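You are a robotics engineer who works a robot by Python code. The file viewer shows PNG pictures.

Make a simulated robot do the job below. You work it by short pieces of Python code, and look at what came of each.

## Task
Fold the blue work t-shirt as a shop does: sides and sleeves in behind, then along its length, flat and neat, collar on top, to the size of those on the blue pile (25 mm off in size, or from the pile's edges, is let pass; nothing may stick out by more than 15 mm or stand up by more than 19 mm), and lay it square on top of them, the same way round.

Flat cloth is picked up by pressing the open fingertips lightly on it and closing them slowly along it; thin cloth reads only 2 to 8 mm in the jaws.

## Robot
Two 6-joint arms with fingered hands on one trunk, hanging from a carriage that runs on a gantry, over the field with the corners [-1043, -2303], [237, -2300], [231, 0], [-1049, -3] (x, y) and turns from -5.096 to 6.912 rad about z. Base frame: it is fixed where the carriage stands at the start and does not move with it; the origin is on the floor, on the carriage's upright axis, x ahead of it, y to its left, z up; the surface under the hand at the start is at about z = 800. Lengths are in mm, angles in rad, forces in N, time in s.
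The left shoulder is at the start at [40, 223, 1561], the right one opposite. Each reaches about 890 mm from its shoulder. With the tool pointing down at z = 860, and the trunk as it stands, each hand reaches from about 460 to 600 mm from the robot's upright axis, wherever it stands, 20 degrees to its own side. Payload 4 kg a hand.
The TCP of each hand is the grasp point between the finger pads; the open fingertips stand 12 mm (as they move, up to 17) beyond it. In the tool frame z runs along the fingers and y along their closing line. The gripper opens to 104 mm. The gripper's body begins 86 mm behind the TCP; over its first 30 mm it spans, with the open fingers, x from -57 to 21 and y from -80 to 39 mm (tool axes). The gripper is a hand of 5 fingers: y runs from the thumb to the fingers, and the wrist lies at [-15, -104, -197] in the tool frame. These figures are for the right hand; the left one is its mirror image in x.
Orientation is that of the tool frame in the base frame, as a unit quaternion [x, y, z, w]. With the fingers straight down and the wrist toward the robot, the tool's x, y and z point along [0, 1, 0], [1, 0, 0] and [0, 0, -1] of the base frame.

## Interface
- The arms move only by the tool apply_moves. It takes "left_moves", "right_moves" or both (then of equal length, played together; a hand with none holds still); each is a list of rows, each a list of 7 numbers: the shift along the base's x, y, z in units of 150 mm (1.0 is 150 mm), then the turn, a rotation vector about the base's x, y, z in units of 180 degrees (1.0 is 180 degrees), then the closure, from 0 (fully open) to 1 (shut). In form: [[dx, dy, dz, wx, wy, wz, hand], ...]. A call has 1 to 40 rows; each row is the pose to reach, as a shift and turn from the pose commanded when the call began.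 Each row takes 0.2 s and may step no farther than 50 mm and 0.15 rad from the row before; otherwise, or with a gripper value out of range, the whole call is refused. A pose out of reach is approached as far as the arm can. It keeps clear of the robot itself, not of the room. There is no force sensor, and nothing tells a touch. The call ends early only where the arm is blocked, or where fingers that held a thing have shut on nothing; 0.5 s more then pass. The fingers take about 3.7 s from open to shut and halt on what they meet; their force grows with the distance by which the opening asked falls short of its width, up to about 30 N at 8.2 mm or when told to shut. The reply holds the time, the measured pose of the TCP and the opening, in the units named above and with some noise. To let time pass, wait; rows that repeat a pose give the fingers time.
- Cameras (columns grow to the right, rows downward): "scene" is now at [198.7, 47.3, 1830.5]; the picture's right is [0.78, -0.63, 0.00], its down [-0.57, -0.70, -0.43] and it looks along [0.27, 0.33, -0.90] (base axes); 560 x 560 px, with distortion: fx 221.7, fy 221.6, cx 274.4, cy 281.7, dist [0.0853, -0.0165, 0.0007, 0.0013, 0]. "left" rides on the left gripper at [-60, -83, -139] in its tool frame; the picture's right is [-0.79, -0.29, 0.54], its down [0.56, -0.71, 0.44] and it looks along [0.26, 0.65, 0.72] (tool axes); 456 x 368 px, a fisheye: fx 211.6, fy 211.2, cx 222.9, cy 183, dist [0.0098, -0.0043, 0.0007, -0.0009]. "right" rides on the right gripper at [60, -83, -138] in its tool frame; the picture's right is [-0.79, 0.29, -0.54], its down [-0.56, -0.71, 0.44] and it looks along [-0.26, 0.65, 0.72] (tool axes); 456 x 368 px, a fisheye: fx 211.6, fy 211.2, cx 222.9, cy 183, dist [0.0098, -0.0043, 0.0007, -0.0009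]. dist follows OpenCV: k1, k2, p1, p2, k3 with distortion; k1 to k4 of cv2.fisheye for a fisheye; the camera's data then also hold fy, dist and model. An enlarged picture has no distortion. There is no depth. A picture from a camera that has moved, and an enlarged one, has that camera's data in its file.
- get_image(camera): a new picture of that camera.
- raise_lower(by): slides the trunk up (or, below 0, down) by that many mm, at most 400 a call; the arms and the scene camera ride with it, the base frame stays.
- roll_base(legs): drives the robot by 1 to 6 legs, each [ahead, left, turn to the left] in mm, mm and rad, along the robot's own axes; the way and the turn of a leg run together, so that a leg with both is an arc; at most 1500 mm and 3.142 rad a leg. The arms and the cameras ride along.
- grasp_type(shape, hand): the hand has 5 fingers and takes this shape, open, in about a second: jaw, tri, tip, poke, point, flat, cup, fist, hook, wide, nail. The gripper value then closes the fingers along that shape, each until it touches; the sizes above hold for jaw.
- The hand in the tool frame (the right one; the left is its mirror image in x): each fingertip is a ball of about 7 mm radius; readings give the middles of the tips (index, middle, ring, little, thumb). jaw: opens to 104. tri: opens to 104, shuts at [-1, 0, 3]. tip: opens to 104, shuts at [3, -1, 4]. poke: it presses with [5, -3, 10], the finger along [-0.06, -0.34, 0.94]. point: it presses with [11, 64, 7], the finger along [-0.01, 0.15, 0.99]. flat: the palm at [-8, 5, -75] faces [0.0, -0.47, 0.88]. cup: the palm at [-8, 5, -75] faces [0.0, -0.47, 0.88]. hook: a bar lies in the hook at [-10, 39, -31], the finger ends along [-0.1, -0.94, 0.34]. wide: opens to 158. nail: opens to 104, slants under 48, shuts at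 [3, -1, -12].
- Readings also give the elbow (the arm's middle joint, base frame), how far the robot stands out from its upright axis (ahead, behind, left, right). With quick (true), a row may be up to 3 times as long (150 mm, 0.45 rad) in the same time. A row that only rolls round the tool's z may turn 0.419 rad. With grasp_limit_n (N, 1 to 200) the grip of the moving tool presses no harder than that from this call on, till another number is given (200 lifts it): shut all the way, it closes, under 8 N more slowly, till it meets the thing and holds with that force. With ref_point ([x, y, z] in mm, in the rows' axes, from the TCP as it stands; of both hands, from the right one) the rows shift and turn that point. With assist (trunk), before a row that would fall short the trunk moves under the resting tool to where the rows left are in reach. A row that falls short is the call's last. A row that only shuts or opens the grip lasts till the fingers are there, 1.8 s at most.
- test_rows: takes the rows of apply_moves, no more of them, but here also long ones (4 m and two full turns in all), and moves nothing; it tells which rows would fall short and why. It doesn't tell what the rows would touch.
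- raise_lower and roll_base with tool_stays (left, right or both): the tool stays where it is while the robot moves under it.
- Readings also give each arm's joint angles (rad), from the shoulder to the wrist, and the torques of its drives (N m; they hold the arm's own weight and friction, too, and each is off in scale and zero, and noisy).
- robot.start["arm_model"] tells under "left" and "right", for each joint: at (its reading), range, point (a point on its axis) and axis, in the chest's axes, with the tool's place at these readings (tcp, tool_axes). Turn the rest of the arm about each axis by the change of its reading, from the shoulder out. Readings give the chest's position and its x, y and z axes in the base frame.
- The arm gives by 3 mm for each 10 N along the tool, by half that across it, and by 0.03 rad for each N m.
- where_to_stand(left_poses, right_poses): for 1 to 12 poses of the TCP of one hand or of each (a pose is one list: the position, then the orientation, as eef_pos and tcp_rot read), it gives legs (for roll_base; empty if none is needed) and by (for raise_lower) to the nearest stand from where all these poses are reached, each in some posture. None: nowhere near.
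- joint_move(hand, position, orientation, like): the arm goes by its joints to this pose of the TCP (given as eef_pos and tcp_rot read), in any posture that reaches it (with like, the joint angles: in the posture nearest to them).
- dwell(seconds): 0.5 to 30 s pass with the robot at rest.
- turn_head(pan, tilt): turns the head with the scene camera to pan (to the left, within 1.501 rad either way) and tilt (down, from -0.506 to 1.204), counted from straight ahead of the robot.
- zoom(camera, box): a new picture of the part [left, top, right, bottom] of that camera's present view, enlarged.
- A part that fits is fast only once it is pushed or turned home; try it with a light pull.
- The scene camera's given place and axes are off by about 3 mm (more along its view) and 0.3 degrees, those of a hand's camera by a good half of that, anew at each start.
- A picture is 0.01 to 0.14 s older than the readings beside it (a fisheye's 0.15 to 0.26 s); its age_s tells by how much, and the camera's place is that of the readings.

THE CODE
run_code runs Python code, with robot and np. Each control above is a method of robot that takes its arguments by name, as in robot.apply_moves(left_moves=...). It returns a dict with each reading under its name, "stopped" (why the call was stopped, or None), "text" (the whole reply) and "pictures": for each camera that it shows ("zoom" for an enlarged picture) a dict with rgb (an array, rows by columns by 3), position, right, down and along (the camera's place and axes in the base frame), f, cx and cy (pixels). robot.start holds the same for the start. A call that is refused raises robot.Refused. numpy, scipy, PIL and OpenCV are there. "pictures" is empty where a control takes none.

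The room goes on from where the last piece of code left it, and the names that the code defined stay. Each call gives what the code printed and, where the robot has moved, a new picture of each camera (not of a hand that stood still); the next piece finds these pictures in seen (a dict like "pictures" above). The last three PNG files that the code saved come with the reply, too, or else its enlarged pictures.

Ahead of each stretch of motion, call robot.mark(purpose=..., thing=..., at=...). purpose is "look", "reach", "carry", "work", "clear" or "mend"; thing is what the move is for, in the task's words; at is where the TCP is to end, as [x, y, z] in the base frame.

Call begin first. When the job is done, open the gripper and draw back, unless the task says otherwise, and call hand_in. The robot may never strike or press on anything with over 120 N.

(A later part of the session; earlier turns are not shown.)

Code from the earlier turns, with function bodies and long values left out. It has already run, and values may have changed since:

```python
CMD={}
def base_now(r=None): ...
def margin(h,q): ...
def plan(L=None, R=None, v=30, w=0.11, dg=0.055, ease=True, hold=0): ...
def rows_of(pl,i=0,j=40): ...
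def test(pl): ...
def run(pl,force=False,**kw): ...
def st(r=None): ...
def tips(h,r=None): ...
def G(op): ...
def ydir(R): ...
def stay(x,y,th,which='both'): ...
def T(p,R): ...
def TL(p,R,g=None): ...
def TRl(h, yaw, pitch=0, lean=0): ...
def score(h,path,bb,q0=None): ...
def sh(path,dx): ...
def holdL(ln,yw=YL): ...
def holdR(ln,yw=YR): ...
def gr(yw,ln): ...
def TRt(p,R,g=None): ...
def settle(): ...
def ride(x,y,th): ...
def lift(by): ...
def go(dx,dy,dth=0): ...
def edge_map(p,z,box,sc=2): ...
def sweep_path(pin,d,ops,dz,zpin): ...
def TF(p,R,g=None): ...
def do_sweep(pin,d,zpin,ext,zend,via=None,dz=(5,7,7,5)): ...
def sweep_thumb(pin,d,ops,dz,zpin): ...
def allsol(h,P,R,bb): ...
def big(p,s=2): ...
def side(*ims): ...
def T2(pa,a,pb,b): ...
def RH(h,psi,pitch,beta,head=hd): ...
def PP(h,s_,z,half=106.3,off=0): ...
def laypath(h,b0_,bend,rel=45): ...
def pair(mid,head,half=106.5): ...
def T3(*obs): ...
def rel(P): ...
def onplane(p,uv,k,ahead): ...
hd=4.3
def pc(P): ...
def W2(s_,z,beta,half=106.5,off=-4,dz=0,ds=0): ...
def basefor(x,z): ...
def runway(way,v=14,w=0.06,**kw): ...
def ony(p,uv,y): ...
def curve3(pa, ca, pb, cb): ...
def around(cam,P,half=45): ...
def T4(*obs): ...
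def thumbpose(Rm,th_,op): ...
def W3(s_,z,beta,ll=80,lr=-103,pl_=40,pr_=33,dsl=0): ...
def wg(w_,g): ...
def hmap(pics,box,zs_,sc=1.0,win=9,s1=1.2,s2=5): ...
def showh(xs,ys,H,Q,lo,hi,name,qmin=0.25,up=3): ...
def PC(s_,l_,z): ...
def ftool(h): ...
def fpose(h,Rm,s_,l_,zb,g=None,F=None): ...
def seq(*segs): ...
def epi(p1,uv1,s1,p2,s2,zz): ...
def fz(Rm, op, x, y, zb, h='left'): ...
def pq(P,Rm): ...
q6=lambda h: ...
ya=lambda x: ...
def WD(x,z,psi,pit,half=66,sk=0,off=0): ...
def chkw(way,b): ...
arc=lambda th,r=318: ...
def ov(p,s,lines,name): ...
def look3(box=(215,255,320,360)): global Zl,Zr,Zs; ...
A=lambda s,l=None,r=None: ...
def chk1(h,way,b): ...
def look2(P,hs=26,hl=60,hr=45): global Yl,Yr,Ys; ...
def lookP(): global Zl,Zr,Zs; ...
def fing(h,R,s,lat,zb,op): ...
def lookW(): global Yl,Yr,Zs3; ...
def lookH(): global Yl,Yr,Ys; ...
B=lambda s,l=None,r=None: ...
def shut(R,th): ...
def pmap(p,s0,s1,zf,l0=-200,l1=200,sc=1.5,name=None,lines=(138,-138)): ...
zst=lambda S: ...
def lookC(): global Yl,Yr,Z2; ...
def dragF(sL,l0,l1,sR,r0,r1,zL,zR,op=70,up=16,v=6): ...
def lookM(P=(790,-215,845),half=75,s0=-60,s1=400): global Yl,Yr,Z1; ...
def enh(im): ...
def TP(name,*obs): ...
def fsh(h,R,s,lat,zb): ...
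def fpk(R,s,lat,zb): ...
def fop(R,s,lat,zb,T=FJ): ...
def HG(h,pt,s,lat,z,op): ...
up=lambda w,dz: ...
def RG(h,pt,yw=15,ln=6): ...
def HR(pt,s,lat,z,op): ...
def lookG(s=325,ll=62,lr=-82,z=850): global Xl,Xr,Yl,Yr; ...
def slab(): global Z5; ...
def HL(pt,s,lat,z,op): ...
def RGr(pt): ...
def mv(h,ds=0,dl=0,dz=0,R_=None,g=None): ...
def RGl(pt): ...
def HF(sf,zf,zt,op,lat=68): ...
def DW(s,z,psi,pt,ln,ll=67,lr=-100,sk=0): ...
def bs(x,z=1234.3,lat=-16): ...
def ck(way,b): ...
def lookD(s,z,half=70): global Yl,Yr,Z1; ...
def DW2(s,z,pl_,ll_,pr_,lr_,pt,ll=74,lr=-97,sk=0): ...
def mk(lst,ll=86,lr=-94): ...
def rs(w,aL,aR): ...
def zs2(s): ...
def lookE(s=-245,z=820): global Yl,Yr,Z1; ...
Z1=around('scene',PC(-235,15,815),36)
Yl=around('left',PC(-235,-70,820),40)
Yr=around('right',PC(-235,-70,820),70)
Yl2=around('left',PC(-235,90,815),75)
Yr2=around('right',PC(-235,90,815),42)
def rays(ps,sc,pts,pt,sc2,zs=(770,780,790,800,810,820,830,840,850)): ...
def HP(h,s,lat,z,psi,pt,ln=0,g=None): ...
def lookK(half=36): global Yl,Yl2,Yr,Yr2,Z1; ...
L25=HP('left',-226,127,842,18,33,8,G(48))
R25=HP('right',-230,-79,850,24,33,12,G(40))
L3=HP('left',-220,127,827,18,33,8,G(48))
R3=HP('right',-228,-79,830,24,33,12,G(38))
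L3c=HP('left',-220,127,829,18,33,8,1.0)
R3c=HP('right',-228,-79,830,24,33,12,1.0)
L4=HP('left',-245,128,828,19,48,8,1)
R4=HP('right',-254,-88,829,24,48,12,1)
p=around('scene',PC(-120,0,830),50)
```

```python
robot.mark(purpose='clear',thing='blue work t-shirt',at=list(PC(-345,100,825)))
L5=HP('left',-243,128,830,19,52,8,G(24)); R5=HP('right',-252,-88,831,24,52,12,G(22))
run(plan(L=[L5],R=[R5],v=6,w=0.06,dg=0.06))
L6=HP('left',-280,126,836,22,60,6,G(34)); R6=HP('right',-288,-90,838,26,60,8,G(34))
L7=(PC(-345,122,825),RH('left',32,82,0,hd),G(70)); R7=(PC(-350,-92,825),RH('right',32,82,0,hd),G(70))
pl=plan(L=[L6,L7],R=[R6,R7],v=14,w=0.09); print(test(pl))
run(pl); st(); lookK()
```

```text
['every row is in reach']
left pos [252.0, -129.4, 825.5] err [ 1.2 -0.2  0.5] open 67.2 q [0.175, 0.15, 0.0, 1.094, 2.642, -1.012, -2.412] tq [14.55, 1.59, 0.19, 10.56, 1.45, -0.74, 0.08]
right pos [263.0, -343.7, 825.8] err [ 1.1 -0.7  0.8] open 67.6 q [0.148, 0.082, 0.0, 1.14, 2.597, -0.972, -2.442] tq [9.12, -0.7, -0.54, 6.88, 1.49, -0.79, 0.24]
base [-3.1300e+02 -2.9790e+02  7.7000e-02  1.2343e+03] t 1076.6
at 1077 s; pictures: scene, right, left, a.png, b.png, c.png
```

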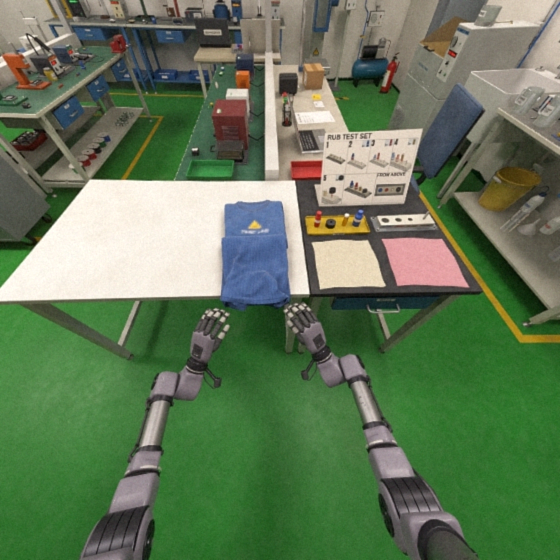

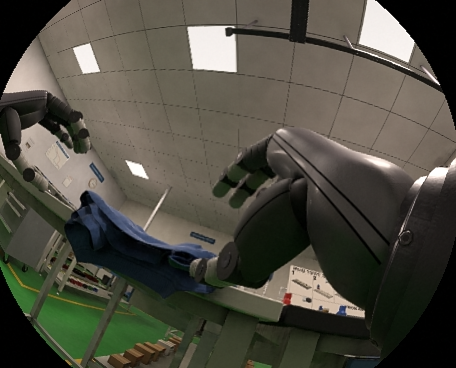

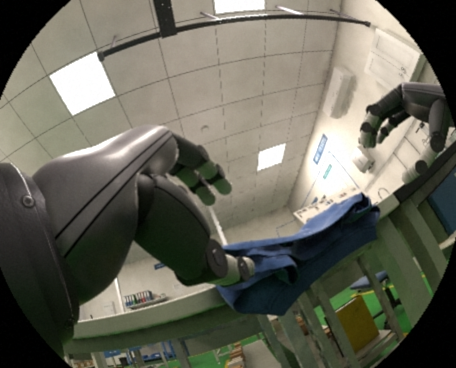

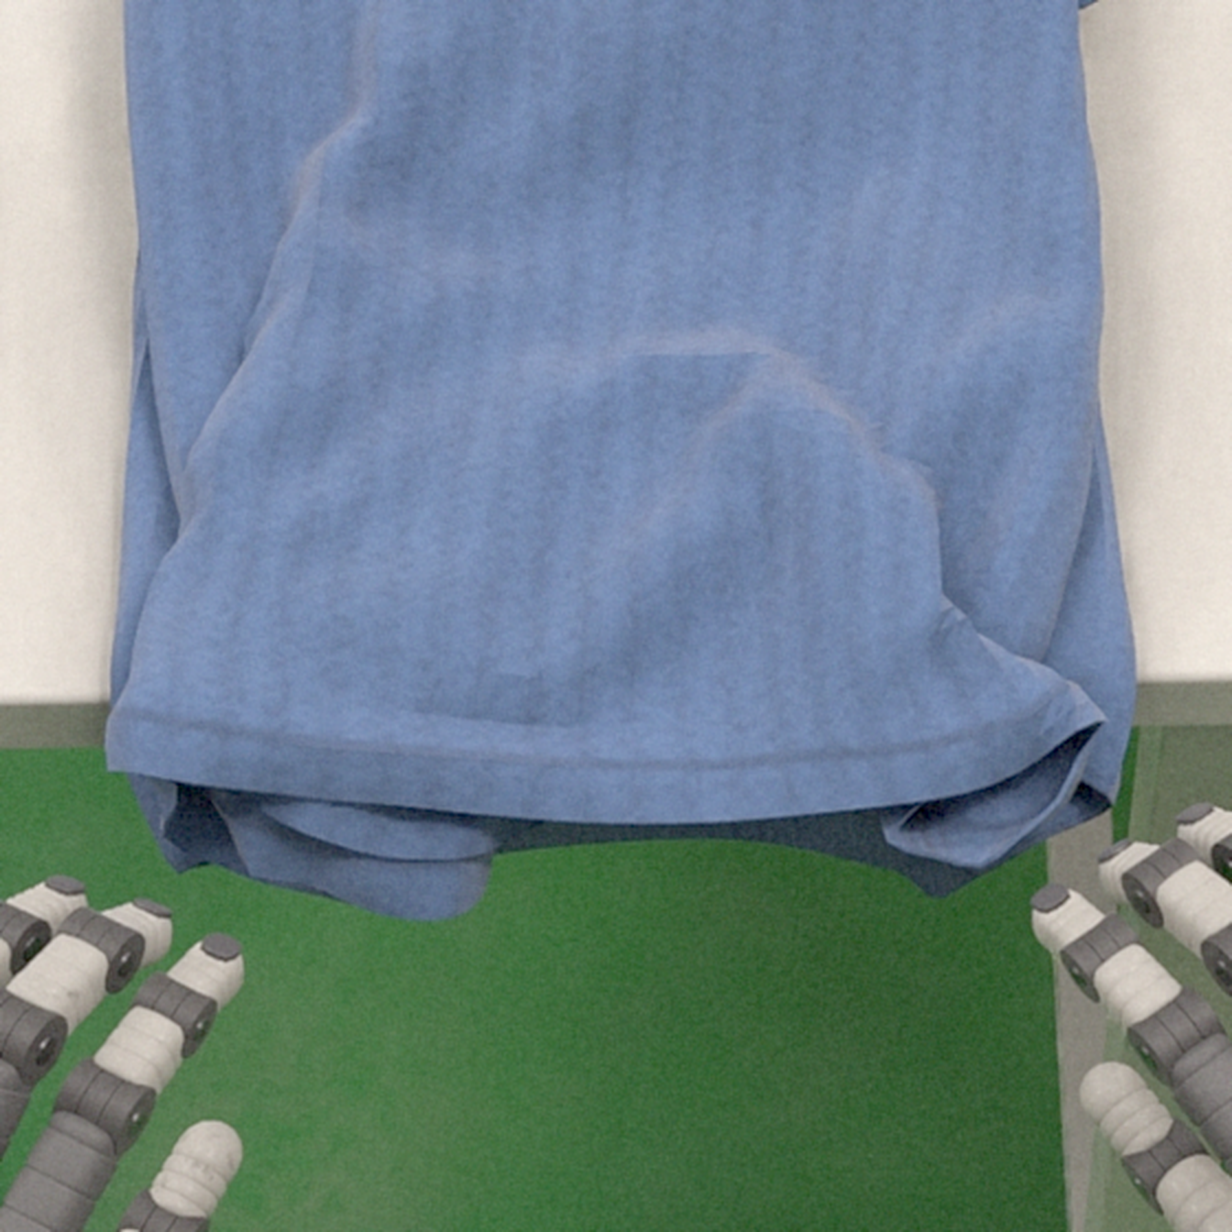

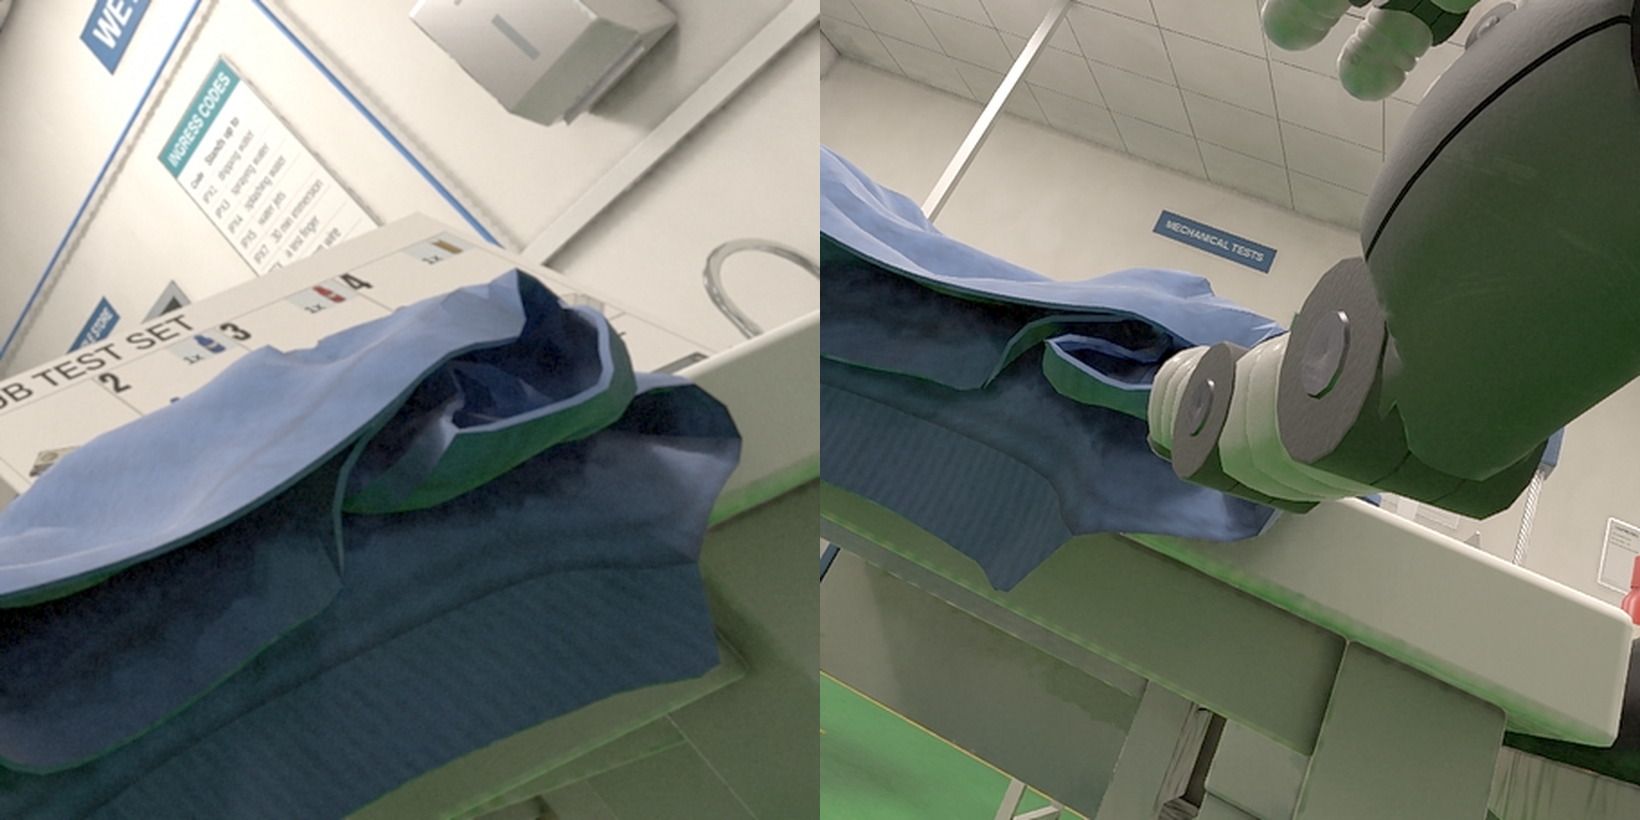

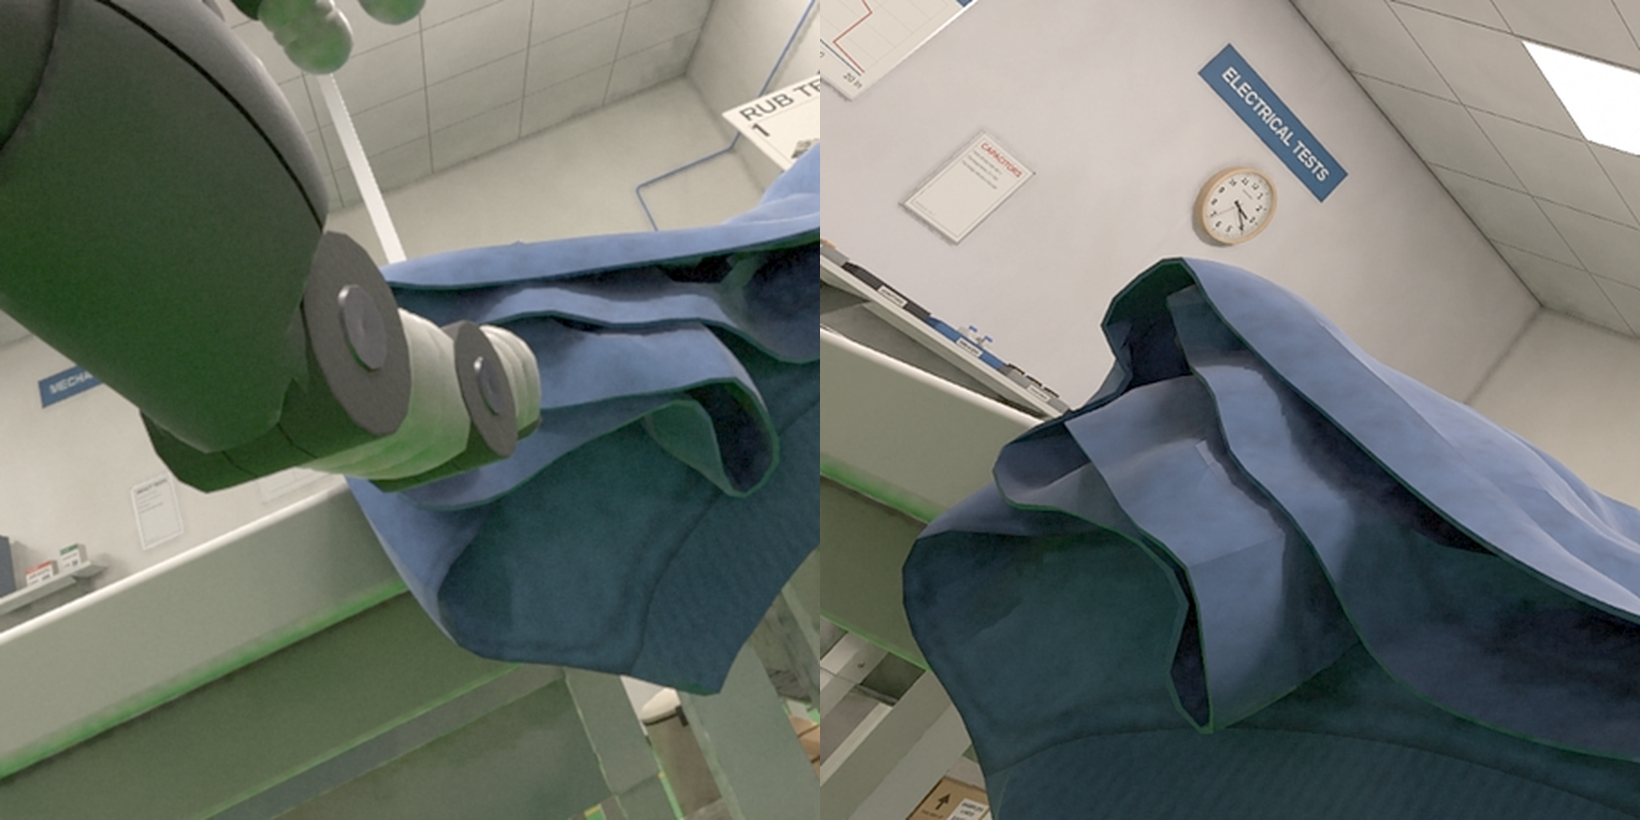

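```python
TP('L flap tip',(Z1,(445,918),2.2),(Yr2,(388,730),1.8),(Yl2,(742,495),1.8))
TP('L front corner',(Z1,(107,768),2.2),(Yr2,(282,325),1.8))
TP('L flap outer',(Z1,(245,865),2.2),(Yr2,(180,490),1.8),(Yl2,(440,510),1.8))
TP('L shoulder',(Z1,(178,873),2.2),(Yl2,(460,648),1.8),(Yr2,(88,610),1.8))
TP('L collar tip',(Yl2,(718,692),1.8),(Yr2,(180,830),1.8))
TP('R front corner',(Z1,(1103,722),2.2),(Yl,(518,270),1.8))
TP('R flap near',(Z1,(980,865),2.2),(Yl,(606,385),1.8))
TP('R flap tip',(Z1,(885,835),2.2),(Yl,(455,430),1.8),(Yr,(228,342),1.8))
TP('R shoulder',(Z1,(1112,805),2.2),(Yl,(740,440),1.8))
TP('R collar tip',(Z1,(940,897),2.2),(Yl,(718,665),1.8),(Yr,(185,590),1.8))
Yl3=around('left',PC(-265,15,795),70); Yr3=around('right',PC(-265,15,795),70)
side(big(Yl3,1.8),big(Yr3,1.8)).save('/tmp/a.png')
p=around('scene',PC(-120,0,830),50); pmap(p,-330,100,zs2,sc=2.2).save('/tmp/c.png')
```

```text
L flap tip base [ 332.9 -180.   759.1] pile [-267.    65.2  759.1] e 23.9
L front corner base [339.2 -98.9 814.9] pile [-254.6  145.6  814.9] e 2.8
L flap outer base [ 330.6 -121.6  780.1] pile [-264.9  123.6  780.1] e 16.6
L shoulder base [ 342.6 -108.3  757.2] pile [-251.9  136.   757.2] e 4.9
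L collar tip base [ 346.2 -156.2  733.1] pile [-251.9   87.9  733.1] e 2.5
R front corner base [ 343.  -346.1  824.8] pile [-269.3 -101.2  824.8] e 5.0
R flap near base [ 317.8 -316.8  796.1] pile [-292.3  -70.1  796.1] e 2.1
R flap tip base [ 324.2 -292.8  798.6] pile [-284.1  -46.6  798.6] e 6.6
R shoulder base [ 342.4 -351.8  782.6] pile [-270.4 -106.8  782.6] e 0.6
R collar tip base [ 331.1 -306.8  753.8] pile [-278.3  -61.1  753.8] e 4.8
at 1077 s; pictures: a.png, c.png
```

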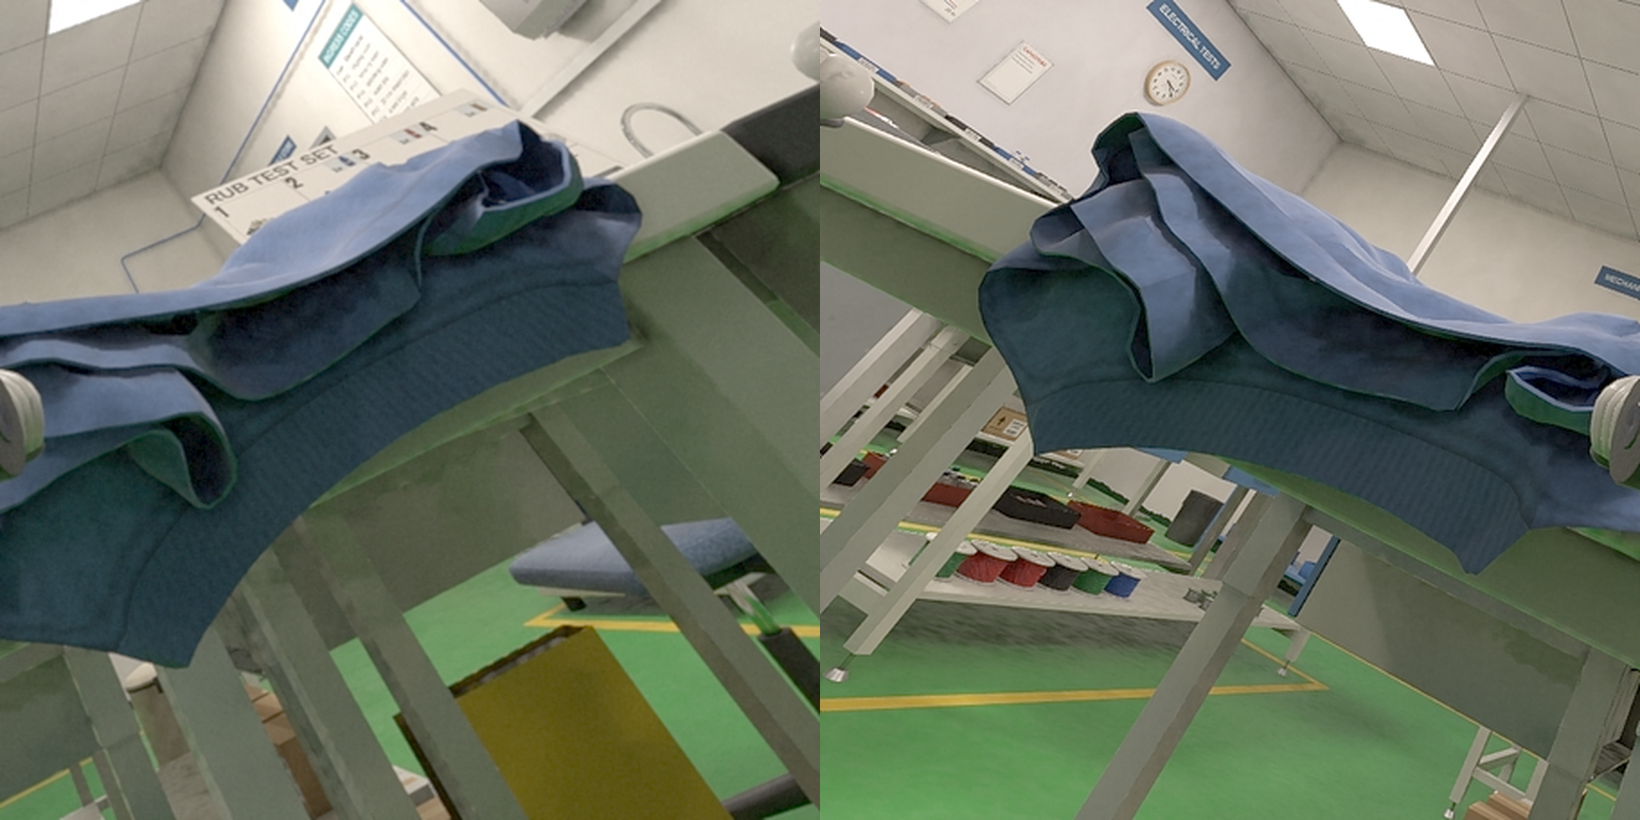

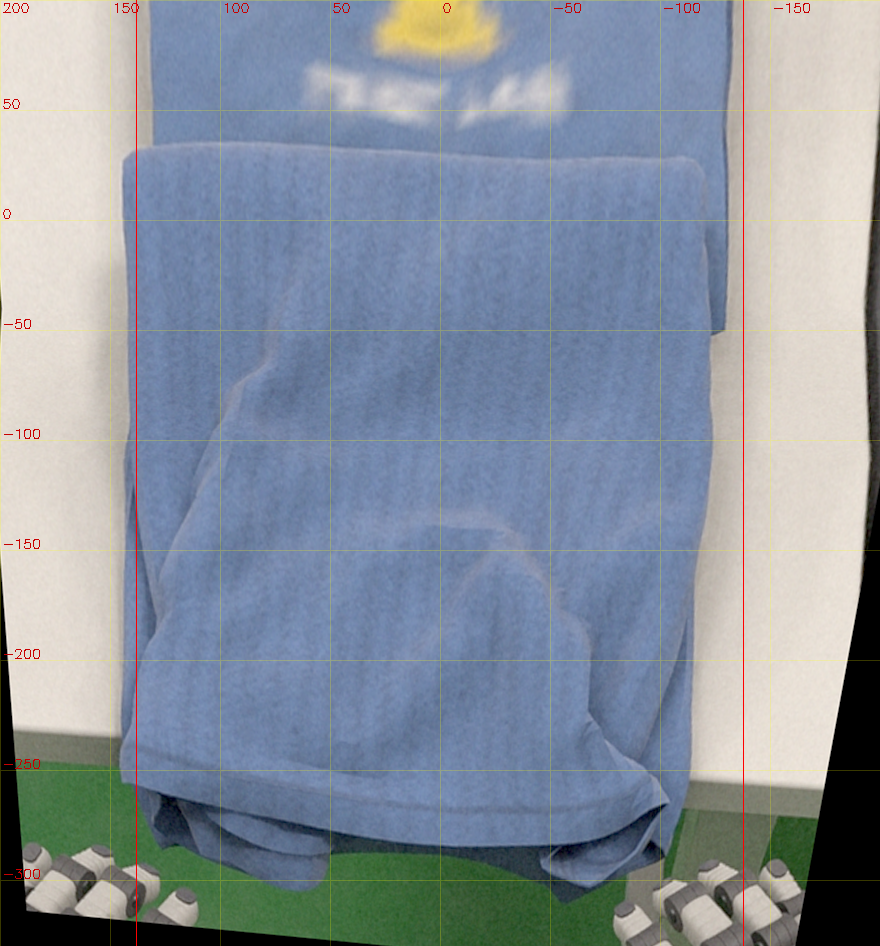

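```python
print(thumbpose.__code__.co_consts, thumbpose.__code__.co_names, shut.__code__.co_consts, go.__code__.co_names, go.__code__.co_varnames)
def TH(h,s,lat,z,op,pt=90,psi=32):
    return thumbpose(RH(h,psi,pt,0,hd),PC(s,lat,z),op)
print(TH('left',-242,106,738,100))
wayT=[(TH('left',-285,118,738,100),TH('right',-295,-94,755,90)),(TH('left',-242,108,738,100),TH('right',-256,-82,757,90)),
      (TH('left',-254,107,756,92),TH('right',-258,-81,772,80)),(TH('left',-258,106,778,70),TH('right',-258,-80,787,62)),(TH('left',-243,104,808,30,84),TH('right',-250,-78,808,30,84))]
ck(wayT,base_now())
print(test(plan(L=[w[0] for w in wayT],R=[w[1] for w in wayT],v=14,w=0.1)))
for w in wayT: print([np.round(pc(x[0]),0) for x in w])
```

```text
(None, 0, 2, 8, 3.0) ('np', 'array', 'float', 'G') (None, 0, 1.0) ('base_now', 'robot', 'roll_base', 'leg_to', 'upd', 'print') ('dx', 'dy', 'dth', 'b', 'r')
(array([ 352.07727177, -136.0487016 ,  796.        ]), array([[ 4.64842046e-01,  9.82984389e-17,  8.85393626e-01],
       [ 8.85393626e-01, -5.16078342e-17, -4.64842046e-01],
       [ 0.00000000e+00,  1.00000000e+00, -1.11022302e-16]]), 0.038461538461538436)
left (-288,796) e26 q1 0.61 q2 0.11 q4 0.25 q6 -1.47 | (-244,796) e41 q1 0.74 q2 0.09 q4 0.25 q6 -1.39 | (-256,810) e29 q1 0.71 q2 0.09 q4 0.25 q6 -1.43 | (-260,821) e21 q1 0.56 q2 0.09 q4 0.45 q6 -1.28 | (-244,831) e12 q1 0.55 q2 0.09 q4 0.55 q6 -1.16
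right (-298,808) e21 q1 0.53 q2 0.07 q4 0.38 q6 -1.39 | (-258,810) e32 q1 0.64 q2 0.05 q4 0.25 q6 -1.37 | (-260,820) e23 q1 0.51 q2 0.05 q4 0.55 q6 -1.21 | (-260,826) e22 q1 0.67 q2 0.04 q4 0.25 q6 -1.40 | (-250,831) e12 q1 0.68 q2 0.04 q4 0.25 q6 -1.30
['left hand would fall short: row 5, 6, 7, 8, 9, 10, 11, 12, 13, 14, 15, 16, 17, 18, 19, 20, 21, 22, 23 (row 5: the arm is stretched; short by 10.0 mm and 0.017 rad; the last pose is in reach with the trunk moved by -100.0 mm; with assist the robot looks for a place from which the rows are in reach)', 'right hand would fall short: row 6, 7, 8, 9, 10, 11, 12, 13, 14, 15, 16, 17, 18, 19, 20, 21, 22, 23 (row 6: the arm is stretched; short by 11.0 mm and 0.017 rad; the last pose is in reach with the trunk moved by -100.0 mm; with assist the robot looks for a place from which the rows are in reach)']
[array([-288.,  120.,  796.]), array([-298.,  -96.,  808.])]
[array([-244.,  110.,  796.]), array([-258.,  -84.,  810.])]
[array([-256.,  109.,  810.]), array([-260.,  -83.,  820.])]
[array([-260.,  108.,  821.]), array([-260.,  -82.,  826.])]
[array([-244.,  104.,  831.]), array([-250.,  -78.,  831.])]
at 1077 s; pictures: scene
```

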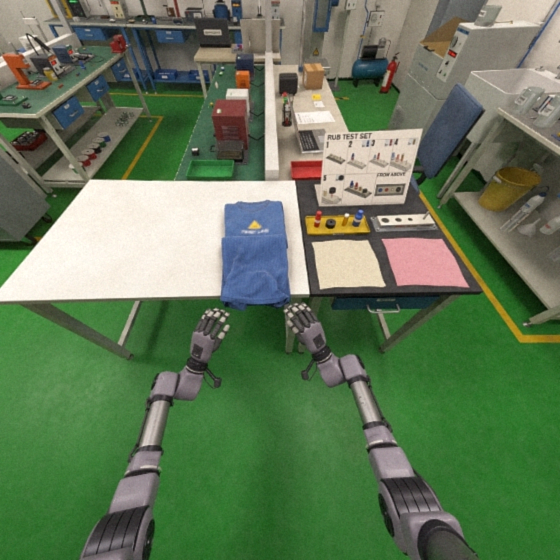

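```python
for x in (-240,-215):
    b=bs(x,lat=8); print(x); ck(wayT,b)
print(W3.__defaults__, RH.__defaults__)
def WE(s,z,beta,ll=104,lr=-78,pl_=32,pr_=32,sk=0):
    return ((PC(s+sk,ll,z),RH('left',pl_,82,beta,hd),None),(PC(s-sk,lr,z),RH('right',pr_,82,beta,hd),None))
wayF=[WE(-246,816,0),WE(-262,860,12),WE(-240,930,35),WE(-180,975,55),WE(-100,985,68)]
for x in (-240,-215): ck(wayF,bs(x,lat=8))
wayG=[WE(-100,985,68,93,-89),WE(0,980,80,93,-89),WE(100,960,90,93,-89),WE(170,920,98,93,-89),WE(227,874,103,93,-89),WE(262,880,103,93,-89)]
for x in (-60,40,100,140): print(x); ck(wayG,bs(x,lat=2))
```

```text
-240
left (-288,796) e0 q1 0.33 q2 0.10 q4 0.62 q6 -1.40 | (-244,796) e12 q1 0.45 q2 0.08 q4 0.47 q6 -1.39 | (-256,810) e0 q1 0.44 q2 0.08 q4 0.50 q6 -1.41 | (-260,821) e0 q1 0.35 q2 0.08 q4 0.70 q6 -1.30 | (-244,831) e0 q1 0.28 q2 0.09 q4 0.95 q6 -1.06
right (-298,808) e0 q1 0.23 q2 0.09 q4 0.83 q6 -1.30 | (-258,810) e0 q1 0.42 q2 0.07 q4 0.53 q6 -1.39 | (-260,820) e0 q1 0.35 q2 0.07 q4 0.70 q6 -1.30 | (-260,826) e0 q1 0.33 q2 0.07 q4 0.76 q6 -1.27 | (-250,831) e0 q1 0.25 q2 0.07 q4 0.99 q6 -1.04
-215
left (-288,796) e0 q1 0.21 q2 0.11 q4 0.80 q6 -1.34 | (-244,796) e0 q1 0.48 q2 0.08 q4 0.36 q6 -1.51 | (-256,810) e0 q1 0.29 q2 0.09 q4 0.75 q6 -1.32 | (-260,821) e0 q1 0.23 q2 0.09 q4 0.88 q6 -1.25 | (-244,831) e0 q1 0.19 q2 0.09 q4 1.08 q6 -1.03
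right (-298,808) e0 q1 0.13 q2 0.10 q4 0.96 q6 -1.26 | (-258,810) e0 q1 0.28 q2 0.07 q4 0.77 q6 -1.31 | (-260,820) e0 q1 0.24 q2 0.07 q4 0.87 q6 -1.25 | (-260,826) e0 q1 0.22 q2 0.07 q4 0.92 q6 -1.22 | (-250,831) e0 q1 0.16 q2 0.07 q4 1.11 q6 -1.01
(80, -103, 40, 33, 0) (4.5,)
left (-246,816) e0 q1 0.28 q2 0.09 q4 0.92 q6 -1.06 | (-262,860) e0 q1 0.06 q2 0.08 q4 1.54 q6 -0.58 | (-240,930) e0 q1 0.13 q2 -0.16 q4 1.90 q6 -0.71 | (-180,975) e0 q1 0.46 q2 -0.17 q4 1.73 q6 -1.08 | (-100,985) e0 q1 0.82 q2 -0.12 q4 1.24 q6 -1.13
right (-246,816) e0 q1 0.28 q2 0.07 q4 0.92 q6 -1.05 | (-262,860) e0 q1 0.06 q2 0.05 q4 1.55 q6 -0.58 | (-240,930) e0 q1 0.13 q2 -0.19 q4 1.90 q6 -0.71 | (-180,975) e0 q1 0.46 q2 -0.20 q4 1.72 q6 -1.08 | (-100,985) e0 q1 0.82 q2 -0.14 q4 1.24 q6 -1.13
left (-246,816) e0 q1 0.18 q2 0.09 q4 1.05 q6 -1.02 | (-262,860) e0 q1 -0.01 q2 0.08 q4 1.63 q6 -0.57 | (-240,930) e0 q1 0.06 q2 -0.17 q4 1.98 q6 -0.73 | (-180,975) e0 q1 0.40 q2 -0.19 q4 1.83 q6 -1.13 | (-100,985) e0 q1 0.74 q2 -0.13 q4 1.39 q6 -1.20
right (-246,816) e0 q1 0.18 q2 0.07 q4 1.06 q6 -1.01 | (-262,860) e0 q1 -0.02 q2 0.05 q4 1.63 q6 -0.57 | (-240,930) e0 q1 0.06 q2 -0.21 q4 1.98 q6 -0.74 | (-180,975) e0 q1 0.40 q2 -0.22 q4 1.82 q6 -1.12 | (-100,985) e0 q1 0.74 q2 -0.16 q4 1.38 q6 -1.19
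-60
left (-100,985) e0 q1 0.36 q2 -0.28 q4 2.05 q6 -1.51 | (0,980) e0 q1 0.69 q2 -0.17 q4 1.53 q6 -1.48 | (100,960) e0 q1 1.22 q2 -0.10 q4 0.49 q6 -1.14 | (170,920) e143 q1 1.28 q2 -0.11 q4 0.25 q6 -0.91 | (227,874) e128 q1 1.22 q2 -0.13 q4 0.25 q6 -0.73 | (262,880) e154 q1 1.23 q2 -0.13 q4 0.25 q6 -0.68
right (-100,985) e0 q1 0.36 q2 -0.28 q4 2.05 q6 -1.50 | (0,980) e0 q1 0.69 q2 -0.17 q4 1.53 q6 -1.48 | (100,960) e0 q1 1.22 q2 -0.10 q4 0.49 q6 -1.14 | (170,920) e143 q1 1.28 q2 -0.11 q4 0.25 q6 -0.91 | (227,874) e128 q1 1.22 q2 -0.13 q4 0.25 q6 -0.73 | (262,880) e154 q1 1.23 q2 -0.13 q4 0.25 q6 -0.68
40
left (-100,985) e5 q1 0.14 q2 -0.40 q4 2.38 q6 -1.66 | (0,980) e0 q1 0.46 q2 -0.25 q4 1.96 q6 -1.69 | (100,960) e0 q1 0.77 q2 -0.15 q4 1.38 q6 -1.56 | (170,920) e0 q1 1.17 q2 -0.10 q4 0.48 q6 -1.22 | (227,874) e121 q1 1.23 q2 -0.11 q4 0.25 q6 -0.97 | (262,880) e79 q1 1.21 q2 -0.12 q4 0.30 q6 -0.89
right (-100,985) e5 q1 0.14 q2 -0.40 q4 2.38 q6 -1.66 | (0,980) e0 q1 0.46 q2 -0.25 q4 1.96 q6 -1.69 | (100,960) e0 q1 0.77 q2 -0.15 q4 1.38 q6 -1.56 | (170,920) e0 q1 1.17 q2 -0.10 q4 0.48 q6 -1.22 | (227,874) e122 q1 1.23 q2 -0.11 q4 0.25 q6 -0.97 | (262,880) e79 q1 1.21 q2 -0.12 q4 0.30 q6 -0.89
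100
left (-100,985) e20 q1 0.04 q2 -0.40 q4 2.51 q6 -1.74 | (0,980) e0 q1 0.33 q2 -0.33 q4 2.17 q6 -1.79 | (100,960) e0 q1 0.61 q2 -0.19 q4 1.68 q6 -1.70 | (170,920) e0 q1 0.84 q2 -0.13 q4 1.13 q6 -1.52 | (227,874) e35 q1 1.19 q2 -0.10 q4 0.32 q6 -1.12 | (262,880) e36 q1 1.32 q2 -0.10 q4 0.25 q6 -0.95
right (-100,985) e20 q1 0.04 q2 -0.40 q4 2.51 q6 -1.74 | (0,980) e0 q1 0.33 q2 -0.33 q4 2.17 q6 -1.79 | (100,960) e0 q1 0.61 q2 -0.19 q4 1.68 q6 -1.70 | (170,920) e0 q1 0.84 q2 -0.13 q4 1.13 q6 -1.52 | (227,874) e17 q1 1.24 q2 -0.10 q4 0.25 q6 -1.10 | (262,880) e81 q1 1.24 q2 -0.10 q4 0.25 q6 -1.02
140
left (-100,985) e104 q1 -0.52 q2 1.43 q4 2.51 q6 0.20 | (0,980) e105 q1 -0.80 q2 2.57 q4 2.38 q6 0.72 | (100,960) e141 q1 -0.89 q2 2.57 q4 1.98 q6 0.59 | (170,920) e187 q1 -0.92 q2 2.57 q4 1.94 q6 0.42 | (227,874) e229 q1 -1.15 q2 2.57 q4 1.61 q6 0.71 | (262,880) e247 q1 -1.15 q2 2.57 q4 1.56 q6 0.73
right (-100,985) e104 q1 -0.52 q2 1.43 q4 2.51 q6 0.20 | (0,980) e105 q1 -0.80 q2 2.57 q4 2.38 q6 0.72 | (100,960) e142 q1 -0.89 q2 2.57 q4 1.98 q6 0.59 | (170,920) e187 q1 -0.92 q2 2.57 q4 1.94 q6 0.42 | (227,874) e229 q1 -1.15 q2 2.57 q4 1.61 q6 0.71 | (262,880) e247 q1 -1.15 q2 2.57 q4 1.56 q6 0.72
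at 1077 s; pictures: none, as the robot has not moved
```

```python
robot.mark(purpose='reach',thing='blue work t-shirt',at=list(PC(-244,104,816)))
a_=(TH('left',-378,106,738,100,87),TH('right',-388,-104,757,90,87))
runway([a_],v=20,w=0.1,dg=0.06)
b=bs(-215,lat=8); bn=base_now()
go(b[0]-bn[0],b[1]-bn[1],0); st()
print([np.round(pc(CMD[h]['P']),0) for h in ('left','right')])
w_=(TH('left',-242,108,738,100,87),TH('right',-256,-82,757,90,87))
runway([w_],v=14,w=0.08); st()
def lookU():
    global Z1,Yl,Yr,Yl2,Yr2
    Z1=around('scene',PC(-235,15,810),46); big(Z1,2.0).save('/tmp/a.png')
    Yl=around('left',PC(-260,-80,795),45); Yr=around('right',PC(-260,-80,795),80)
    side(big(Yl,1.8),big(Yr,1.8)).save('/tmp/b.png')
    Yl2=around('left',PC(-250,105,785),80); Yr2=around('right',PC(-250,105,785),45)
    side(big(Yl2,1.8),big(Yr2,1.8)).save('/tmp/c.png')
lookU()
```

```text
left pos [317.5, -128.9, 797.1] err [0. 0. 0.] open 96.6 q [0.185, 0.108, 0.0, 0.894, 2.714, -1.236, -2.557] tq [13.64, 0.44, 0.04, 9.17, 1.33, -0.93, 0.03]
right pos [323.0, -339.0, 811.3] err [0. 0. 0.] open 90.4 q [0.112, 0.099, 0.0, 1.045, 2.702, -1.162, -2.529] tq [8.21, 0.96, -0.18, 6.2, 1.37, -0.98, 0.26]
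base [-2.1600e+02 -2.7920e+02  7.7000e-02  1.2343e+03] t 1079.8
[array([-278.,  117.,  797.]), array([-289.,  -93.,  811.])]
left pos [353.5, -135.7, 795.9] err [-1.1 -0.2 -0.2] open 96.6 q [0.353, 0.084, 0.0, 0.637, 2.7, -1.314, -2.601] tq [15.82, 0.57, 0.16, 9.34, 1.27, -0.85, 0.02]
right pos [353.3, -326.0, 809.9] err [-1.4  0.1 -0.2] open 90.4 q [0.232, 0.073, 0.0, 0.881, 2.686, -1.201, -2.555] tq [9.48, 0.44, -0.45, 5.99, 1.42, -0.97, 0.35]
base [-2.1630e+02 -2.7920e+02  7.7000e-02  1.2343e+03] t 1081.0
at 1081 s; pictures: scene, right, left, a.png, b.png, c.png
```

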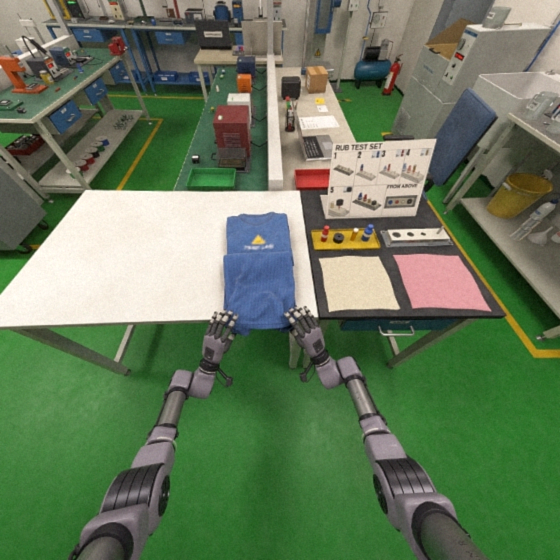

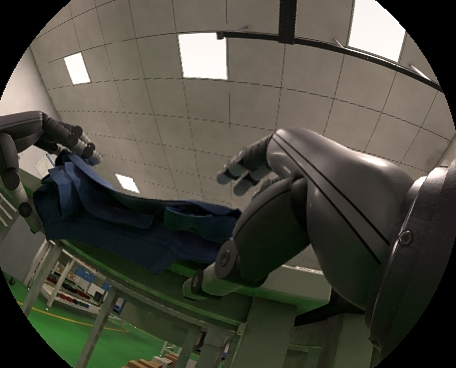

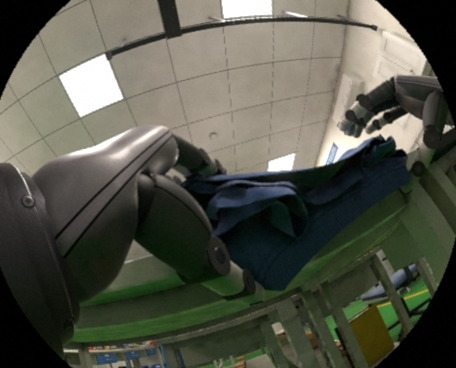

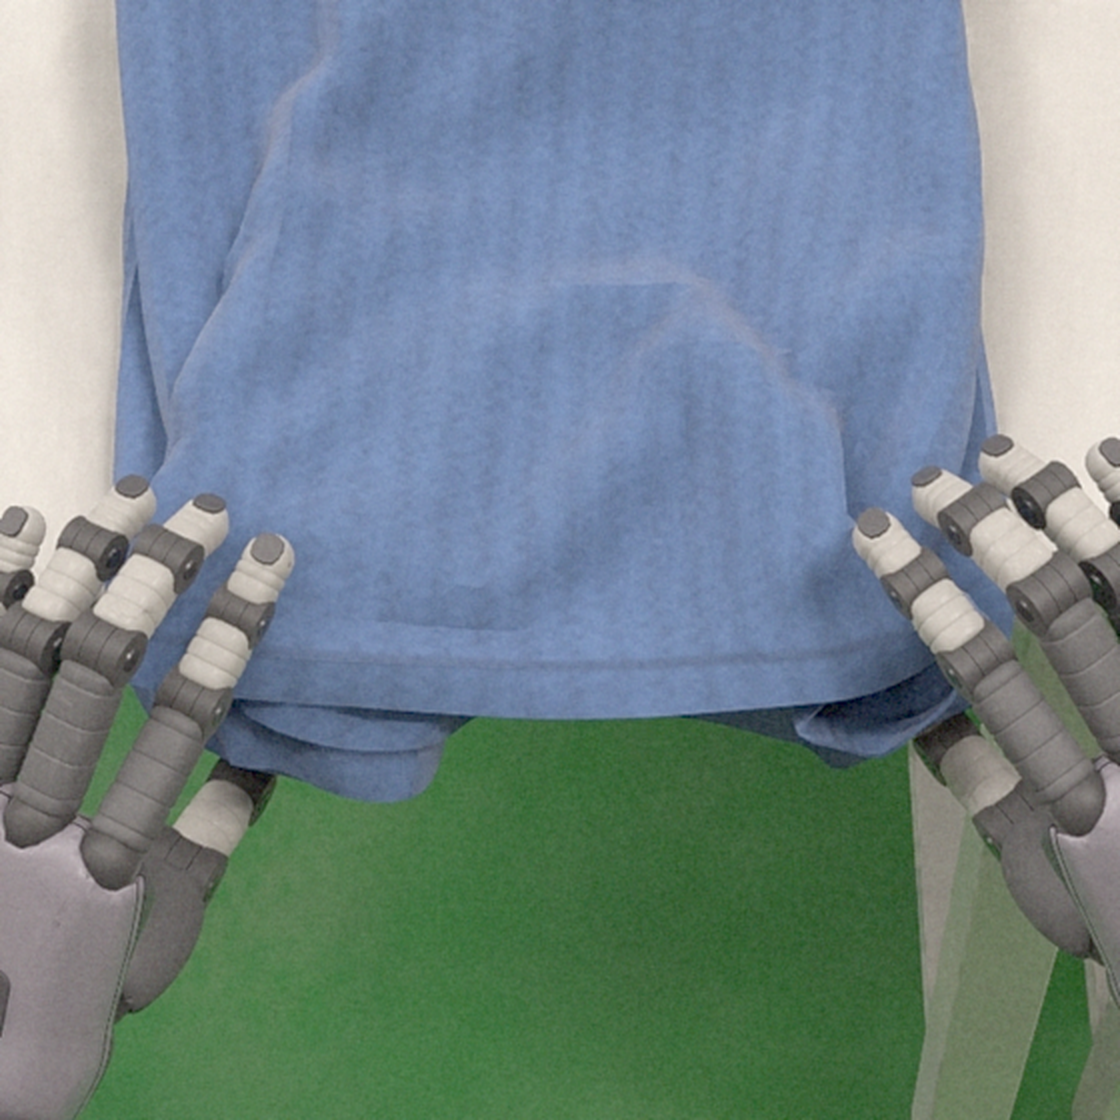

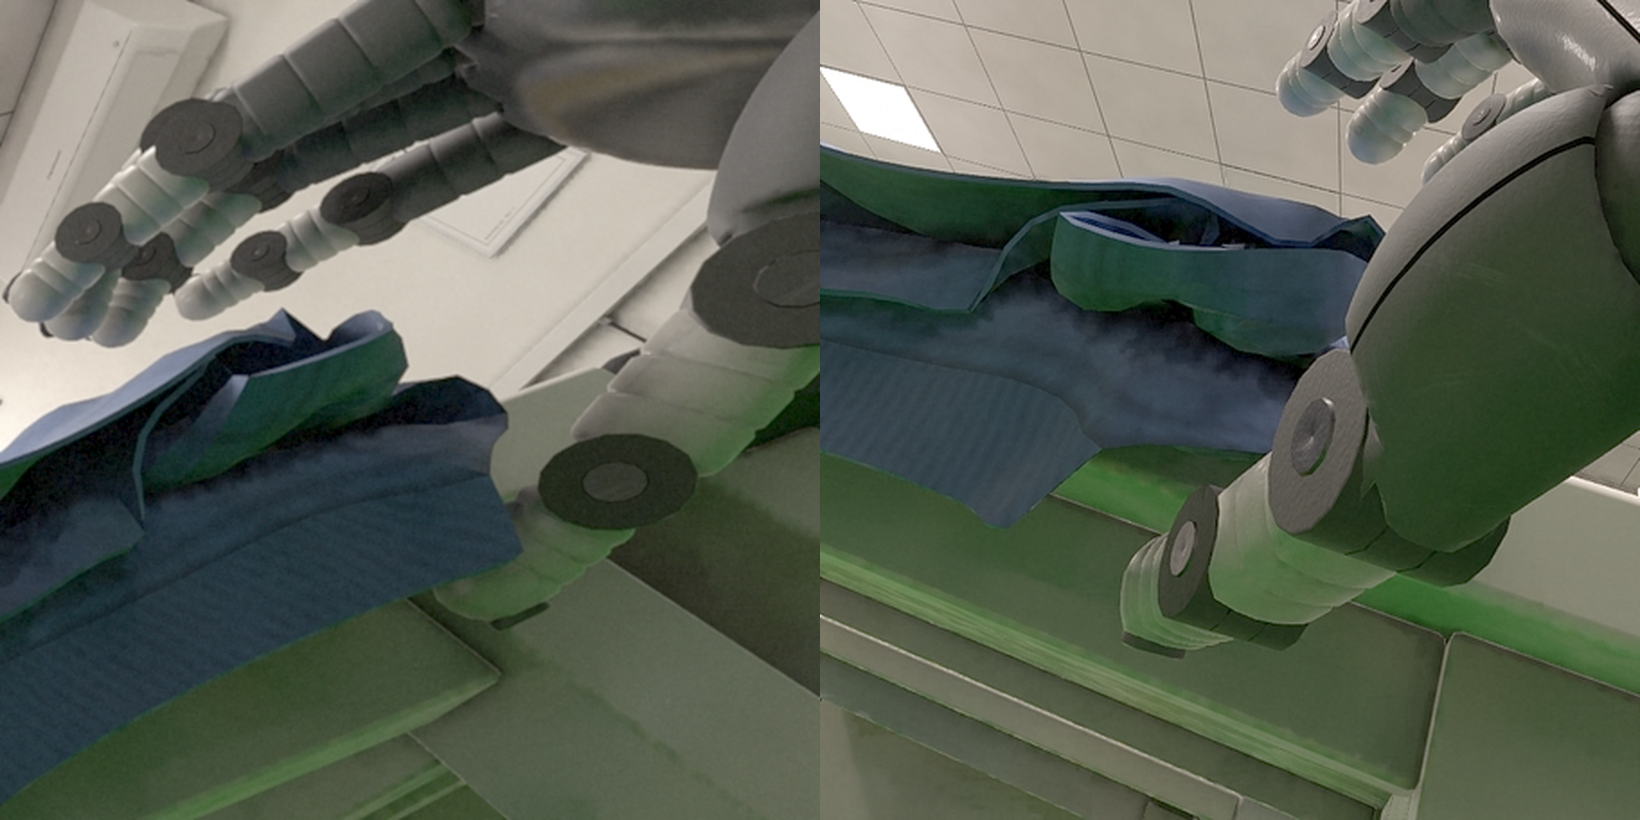

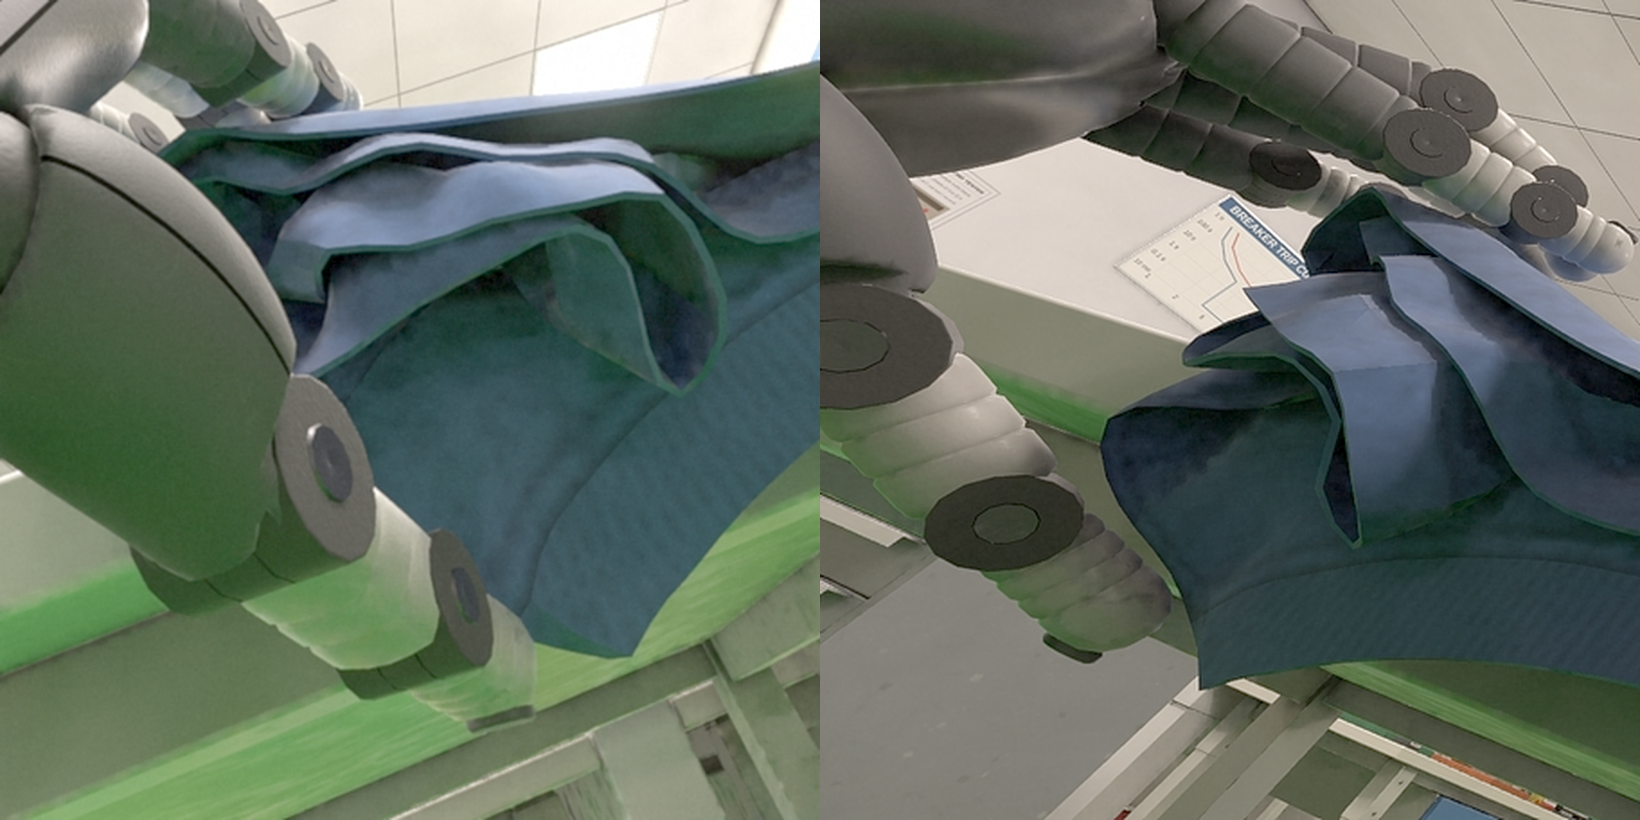

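```python
TP('L collar tip',(Yl2,(632,657),1.8),(Yr2,(380,688),1.8))
TP('L junction',(Yl2,(528,616),1.8),(Yr2,(372,615),1.8))
TP('L thumb tip',(Yl2,(500,680),1.8),(Yr2,(300,600),1.8))
TP('L thumb IP',(Yl2,(460,597),1.8),(Yr2,(185,523),1.8))
TP('L flap tip',(Yl2,(680,392),1.8),(Yr2,(537,546),1.8))
TP('R collar tip',(Yl,(522,552),1.8),(Yr,(183,528),1.8))
TP('R junction',(Yl,(492,475),1.8),(Yr,(280,450),1.8))
print(tips('left'))
```

```text
L collar tip base [ 361.  -157.3  730.7] pile [-237.2   85.7  730.7] e 3.4
L junction base [ 357.9 -144.4  740.7] pile [-239.4   98.8  740.7] e 4.0
L thumb tip base [ 352.  -136.   735.9] pile [-244.6  107.6  735.9] e 5.0
L thumb IP base [ 329.3 -133.2  741.6] pile [-267.   112.1  741.6] e 5.7
L flap tip base [ 344.1 -180.1  759.9] pile [-255.8   64.3  759.9] e 4.5
R collar tip base [ 329.9 -306.6  752.6] pile [-279.4  -60.8  752.6] e 5.2
R junction base [ 327.9 -315.1  765.7] pile [-282.1  -69.1  765.7] e 5.1
[[ 354.79917017 -148.85873727  850.27591186]
 [ 364.80646064 -130.73416842  851.9771296 ]
 [ 370.9062057  -110.00594915  852.52852421]
 [ 366.38197379  -81.58943722  850.17625399]
 [ 352.50243949 -134.76178443  737.98743984]]
at 1081 s; pictures: none, as the robot has not moved
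```

```python
robot.mark(purpose='mend',thing='blue work t-shirt',at=list(PC(-244,110,784)))
run(plan(L=[TH('left',-240,110,725,100,83)],v=8,w=0.06)); st(); lookU()
```

```text
left pos [359.7, -134.4, 782.3] err [-0.3  0.8 -0.6] open 96.6 q [0.354, 0.089, 0.0, 0.646, 2.663, -1.248, -2.581] tq [15.93, 0.6, 0.07, 9.65, 1.31, -0.87, 0.08]
right pos [353.9, -326.0, 810.1] err [-0.8  0.1  0. ] open 90.4 q [0.234, 0.075, 0.0, 0.881, 2.686, -1.199, -2.555] tq [9.43, 0.23, -0.4, 5.95, 1.51, -1.1, 0.3]
base [-2.1620e+02 -2.7910e+02  7.7000e-02  1.2343e+03] t 1082.0
at 1082 s; pictures: scene, left, a.png, b.png, c.png
```

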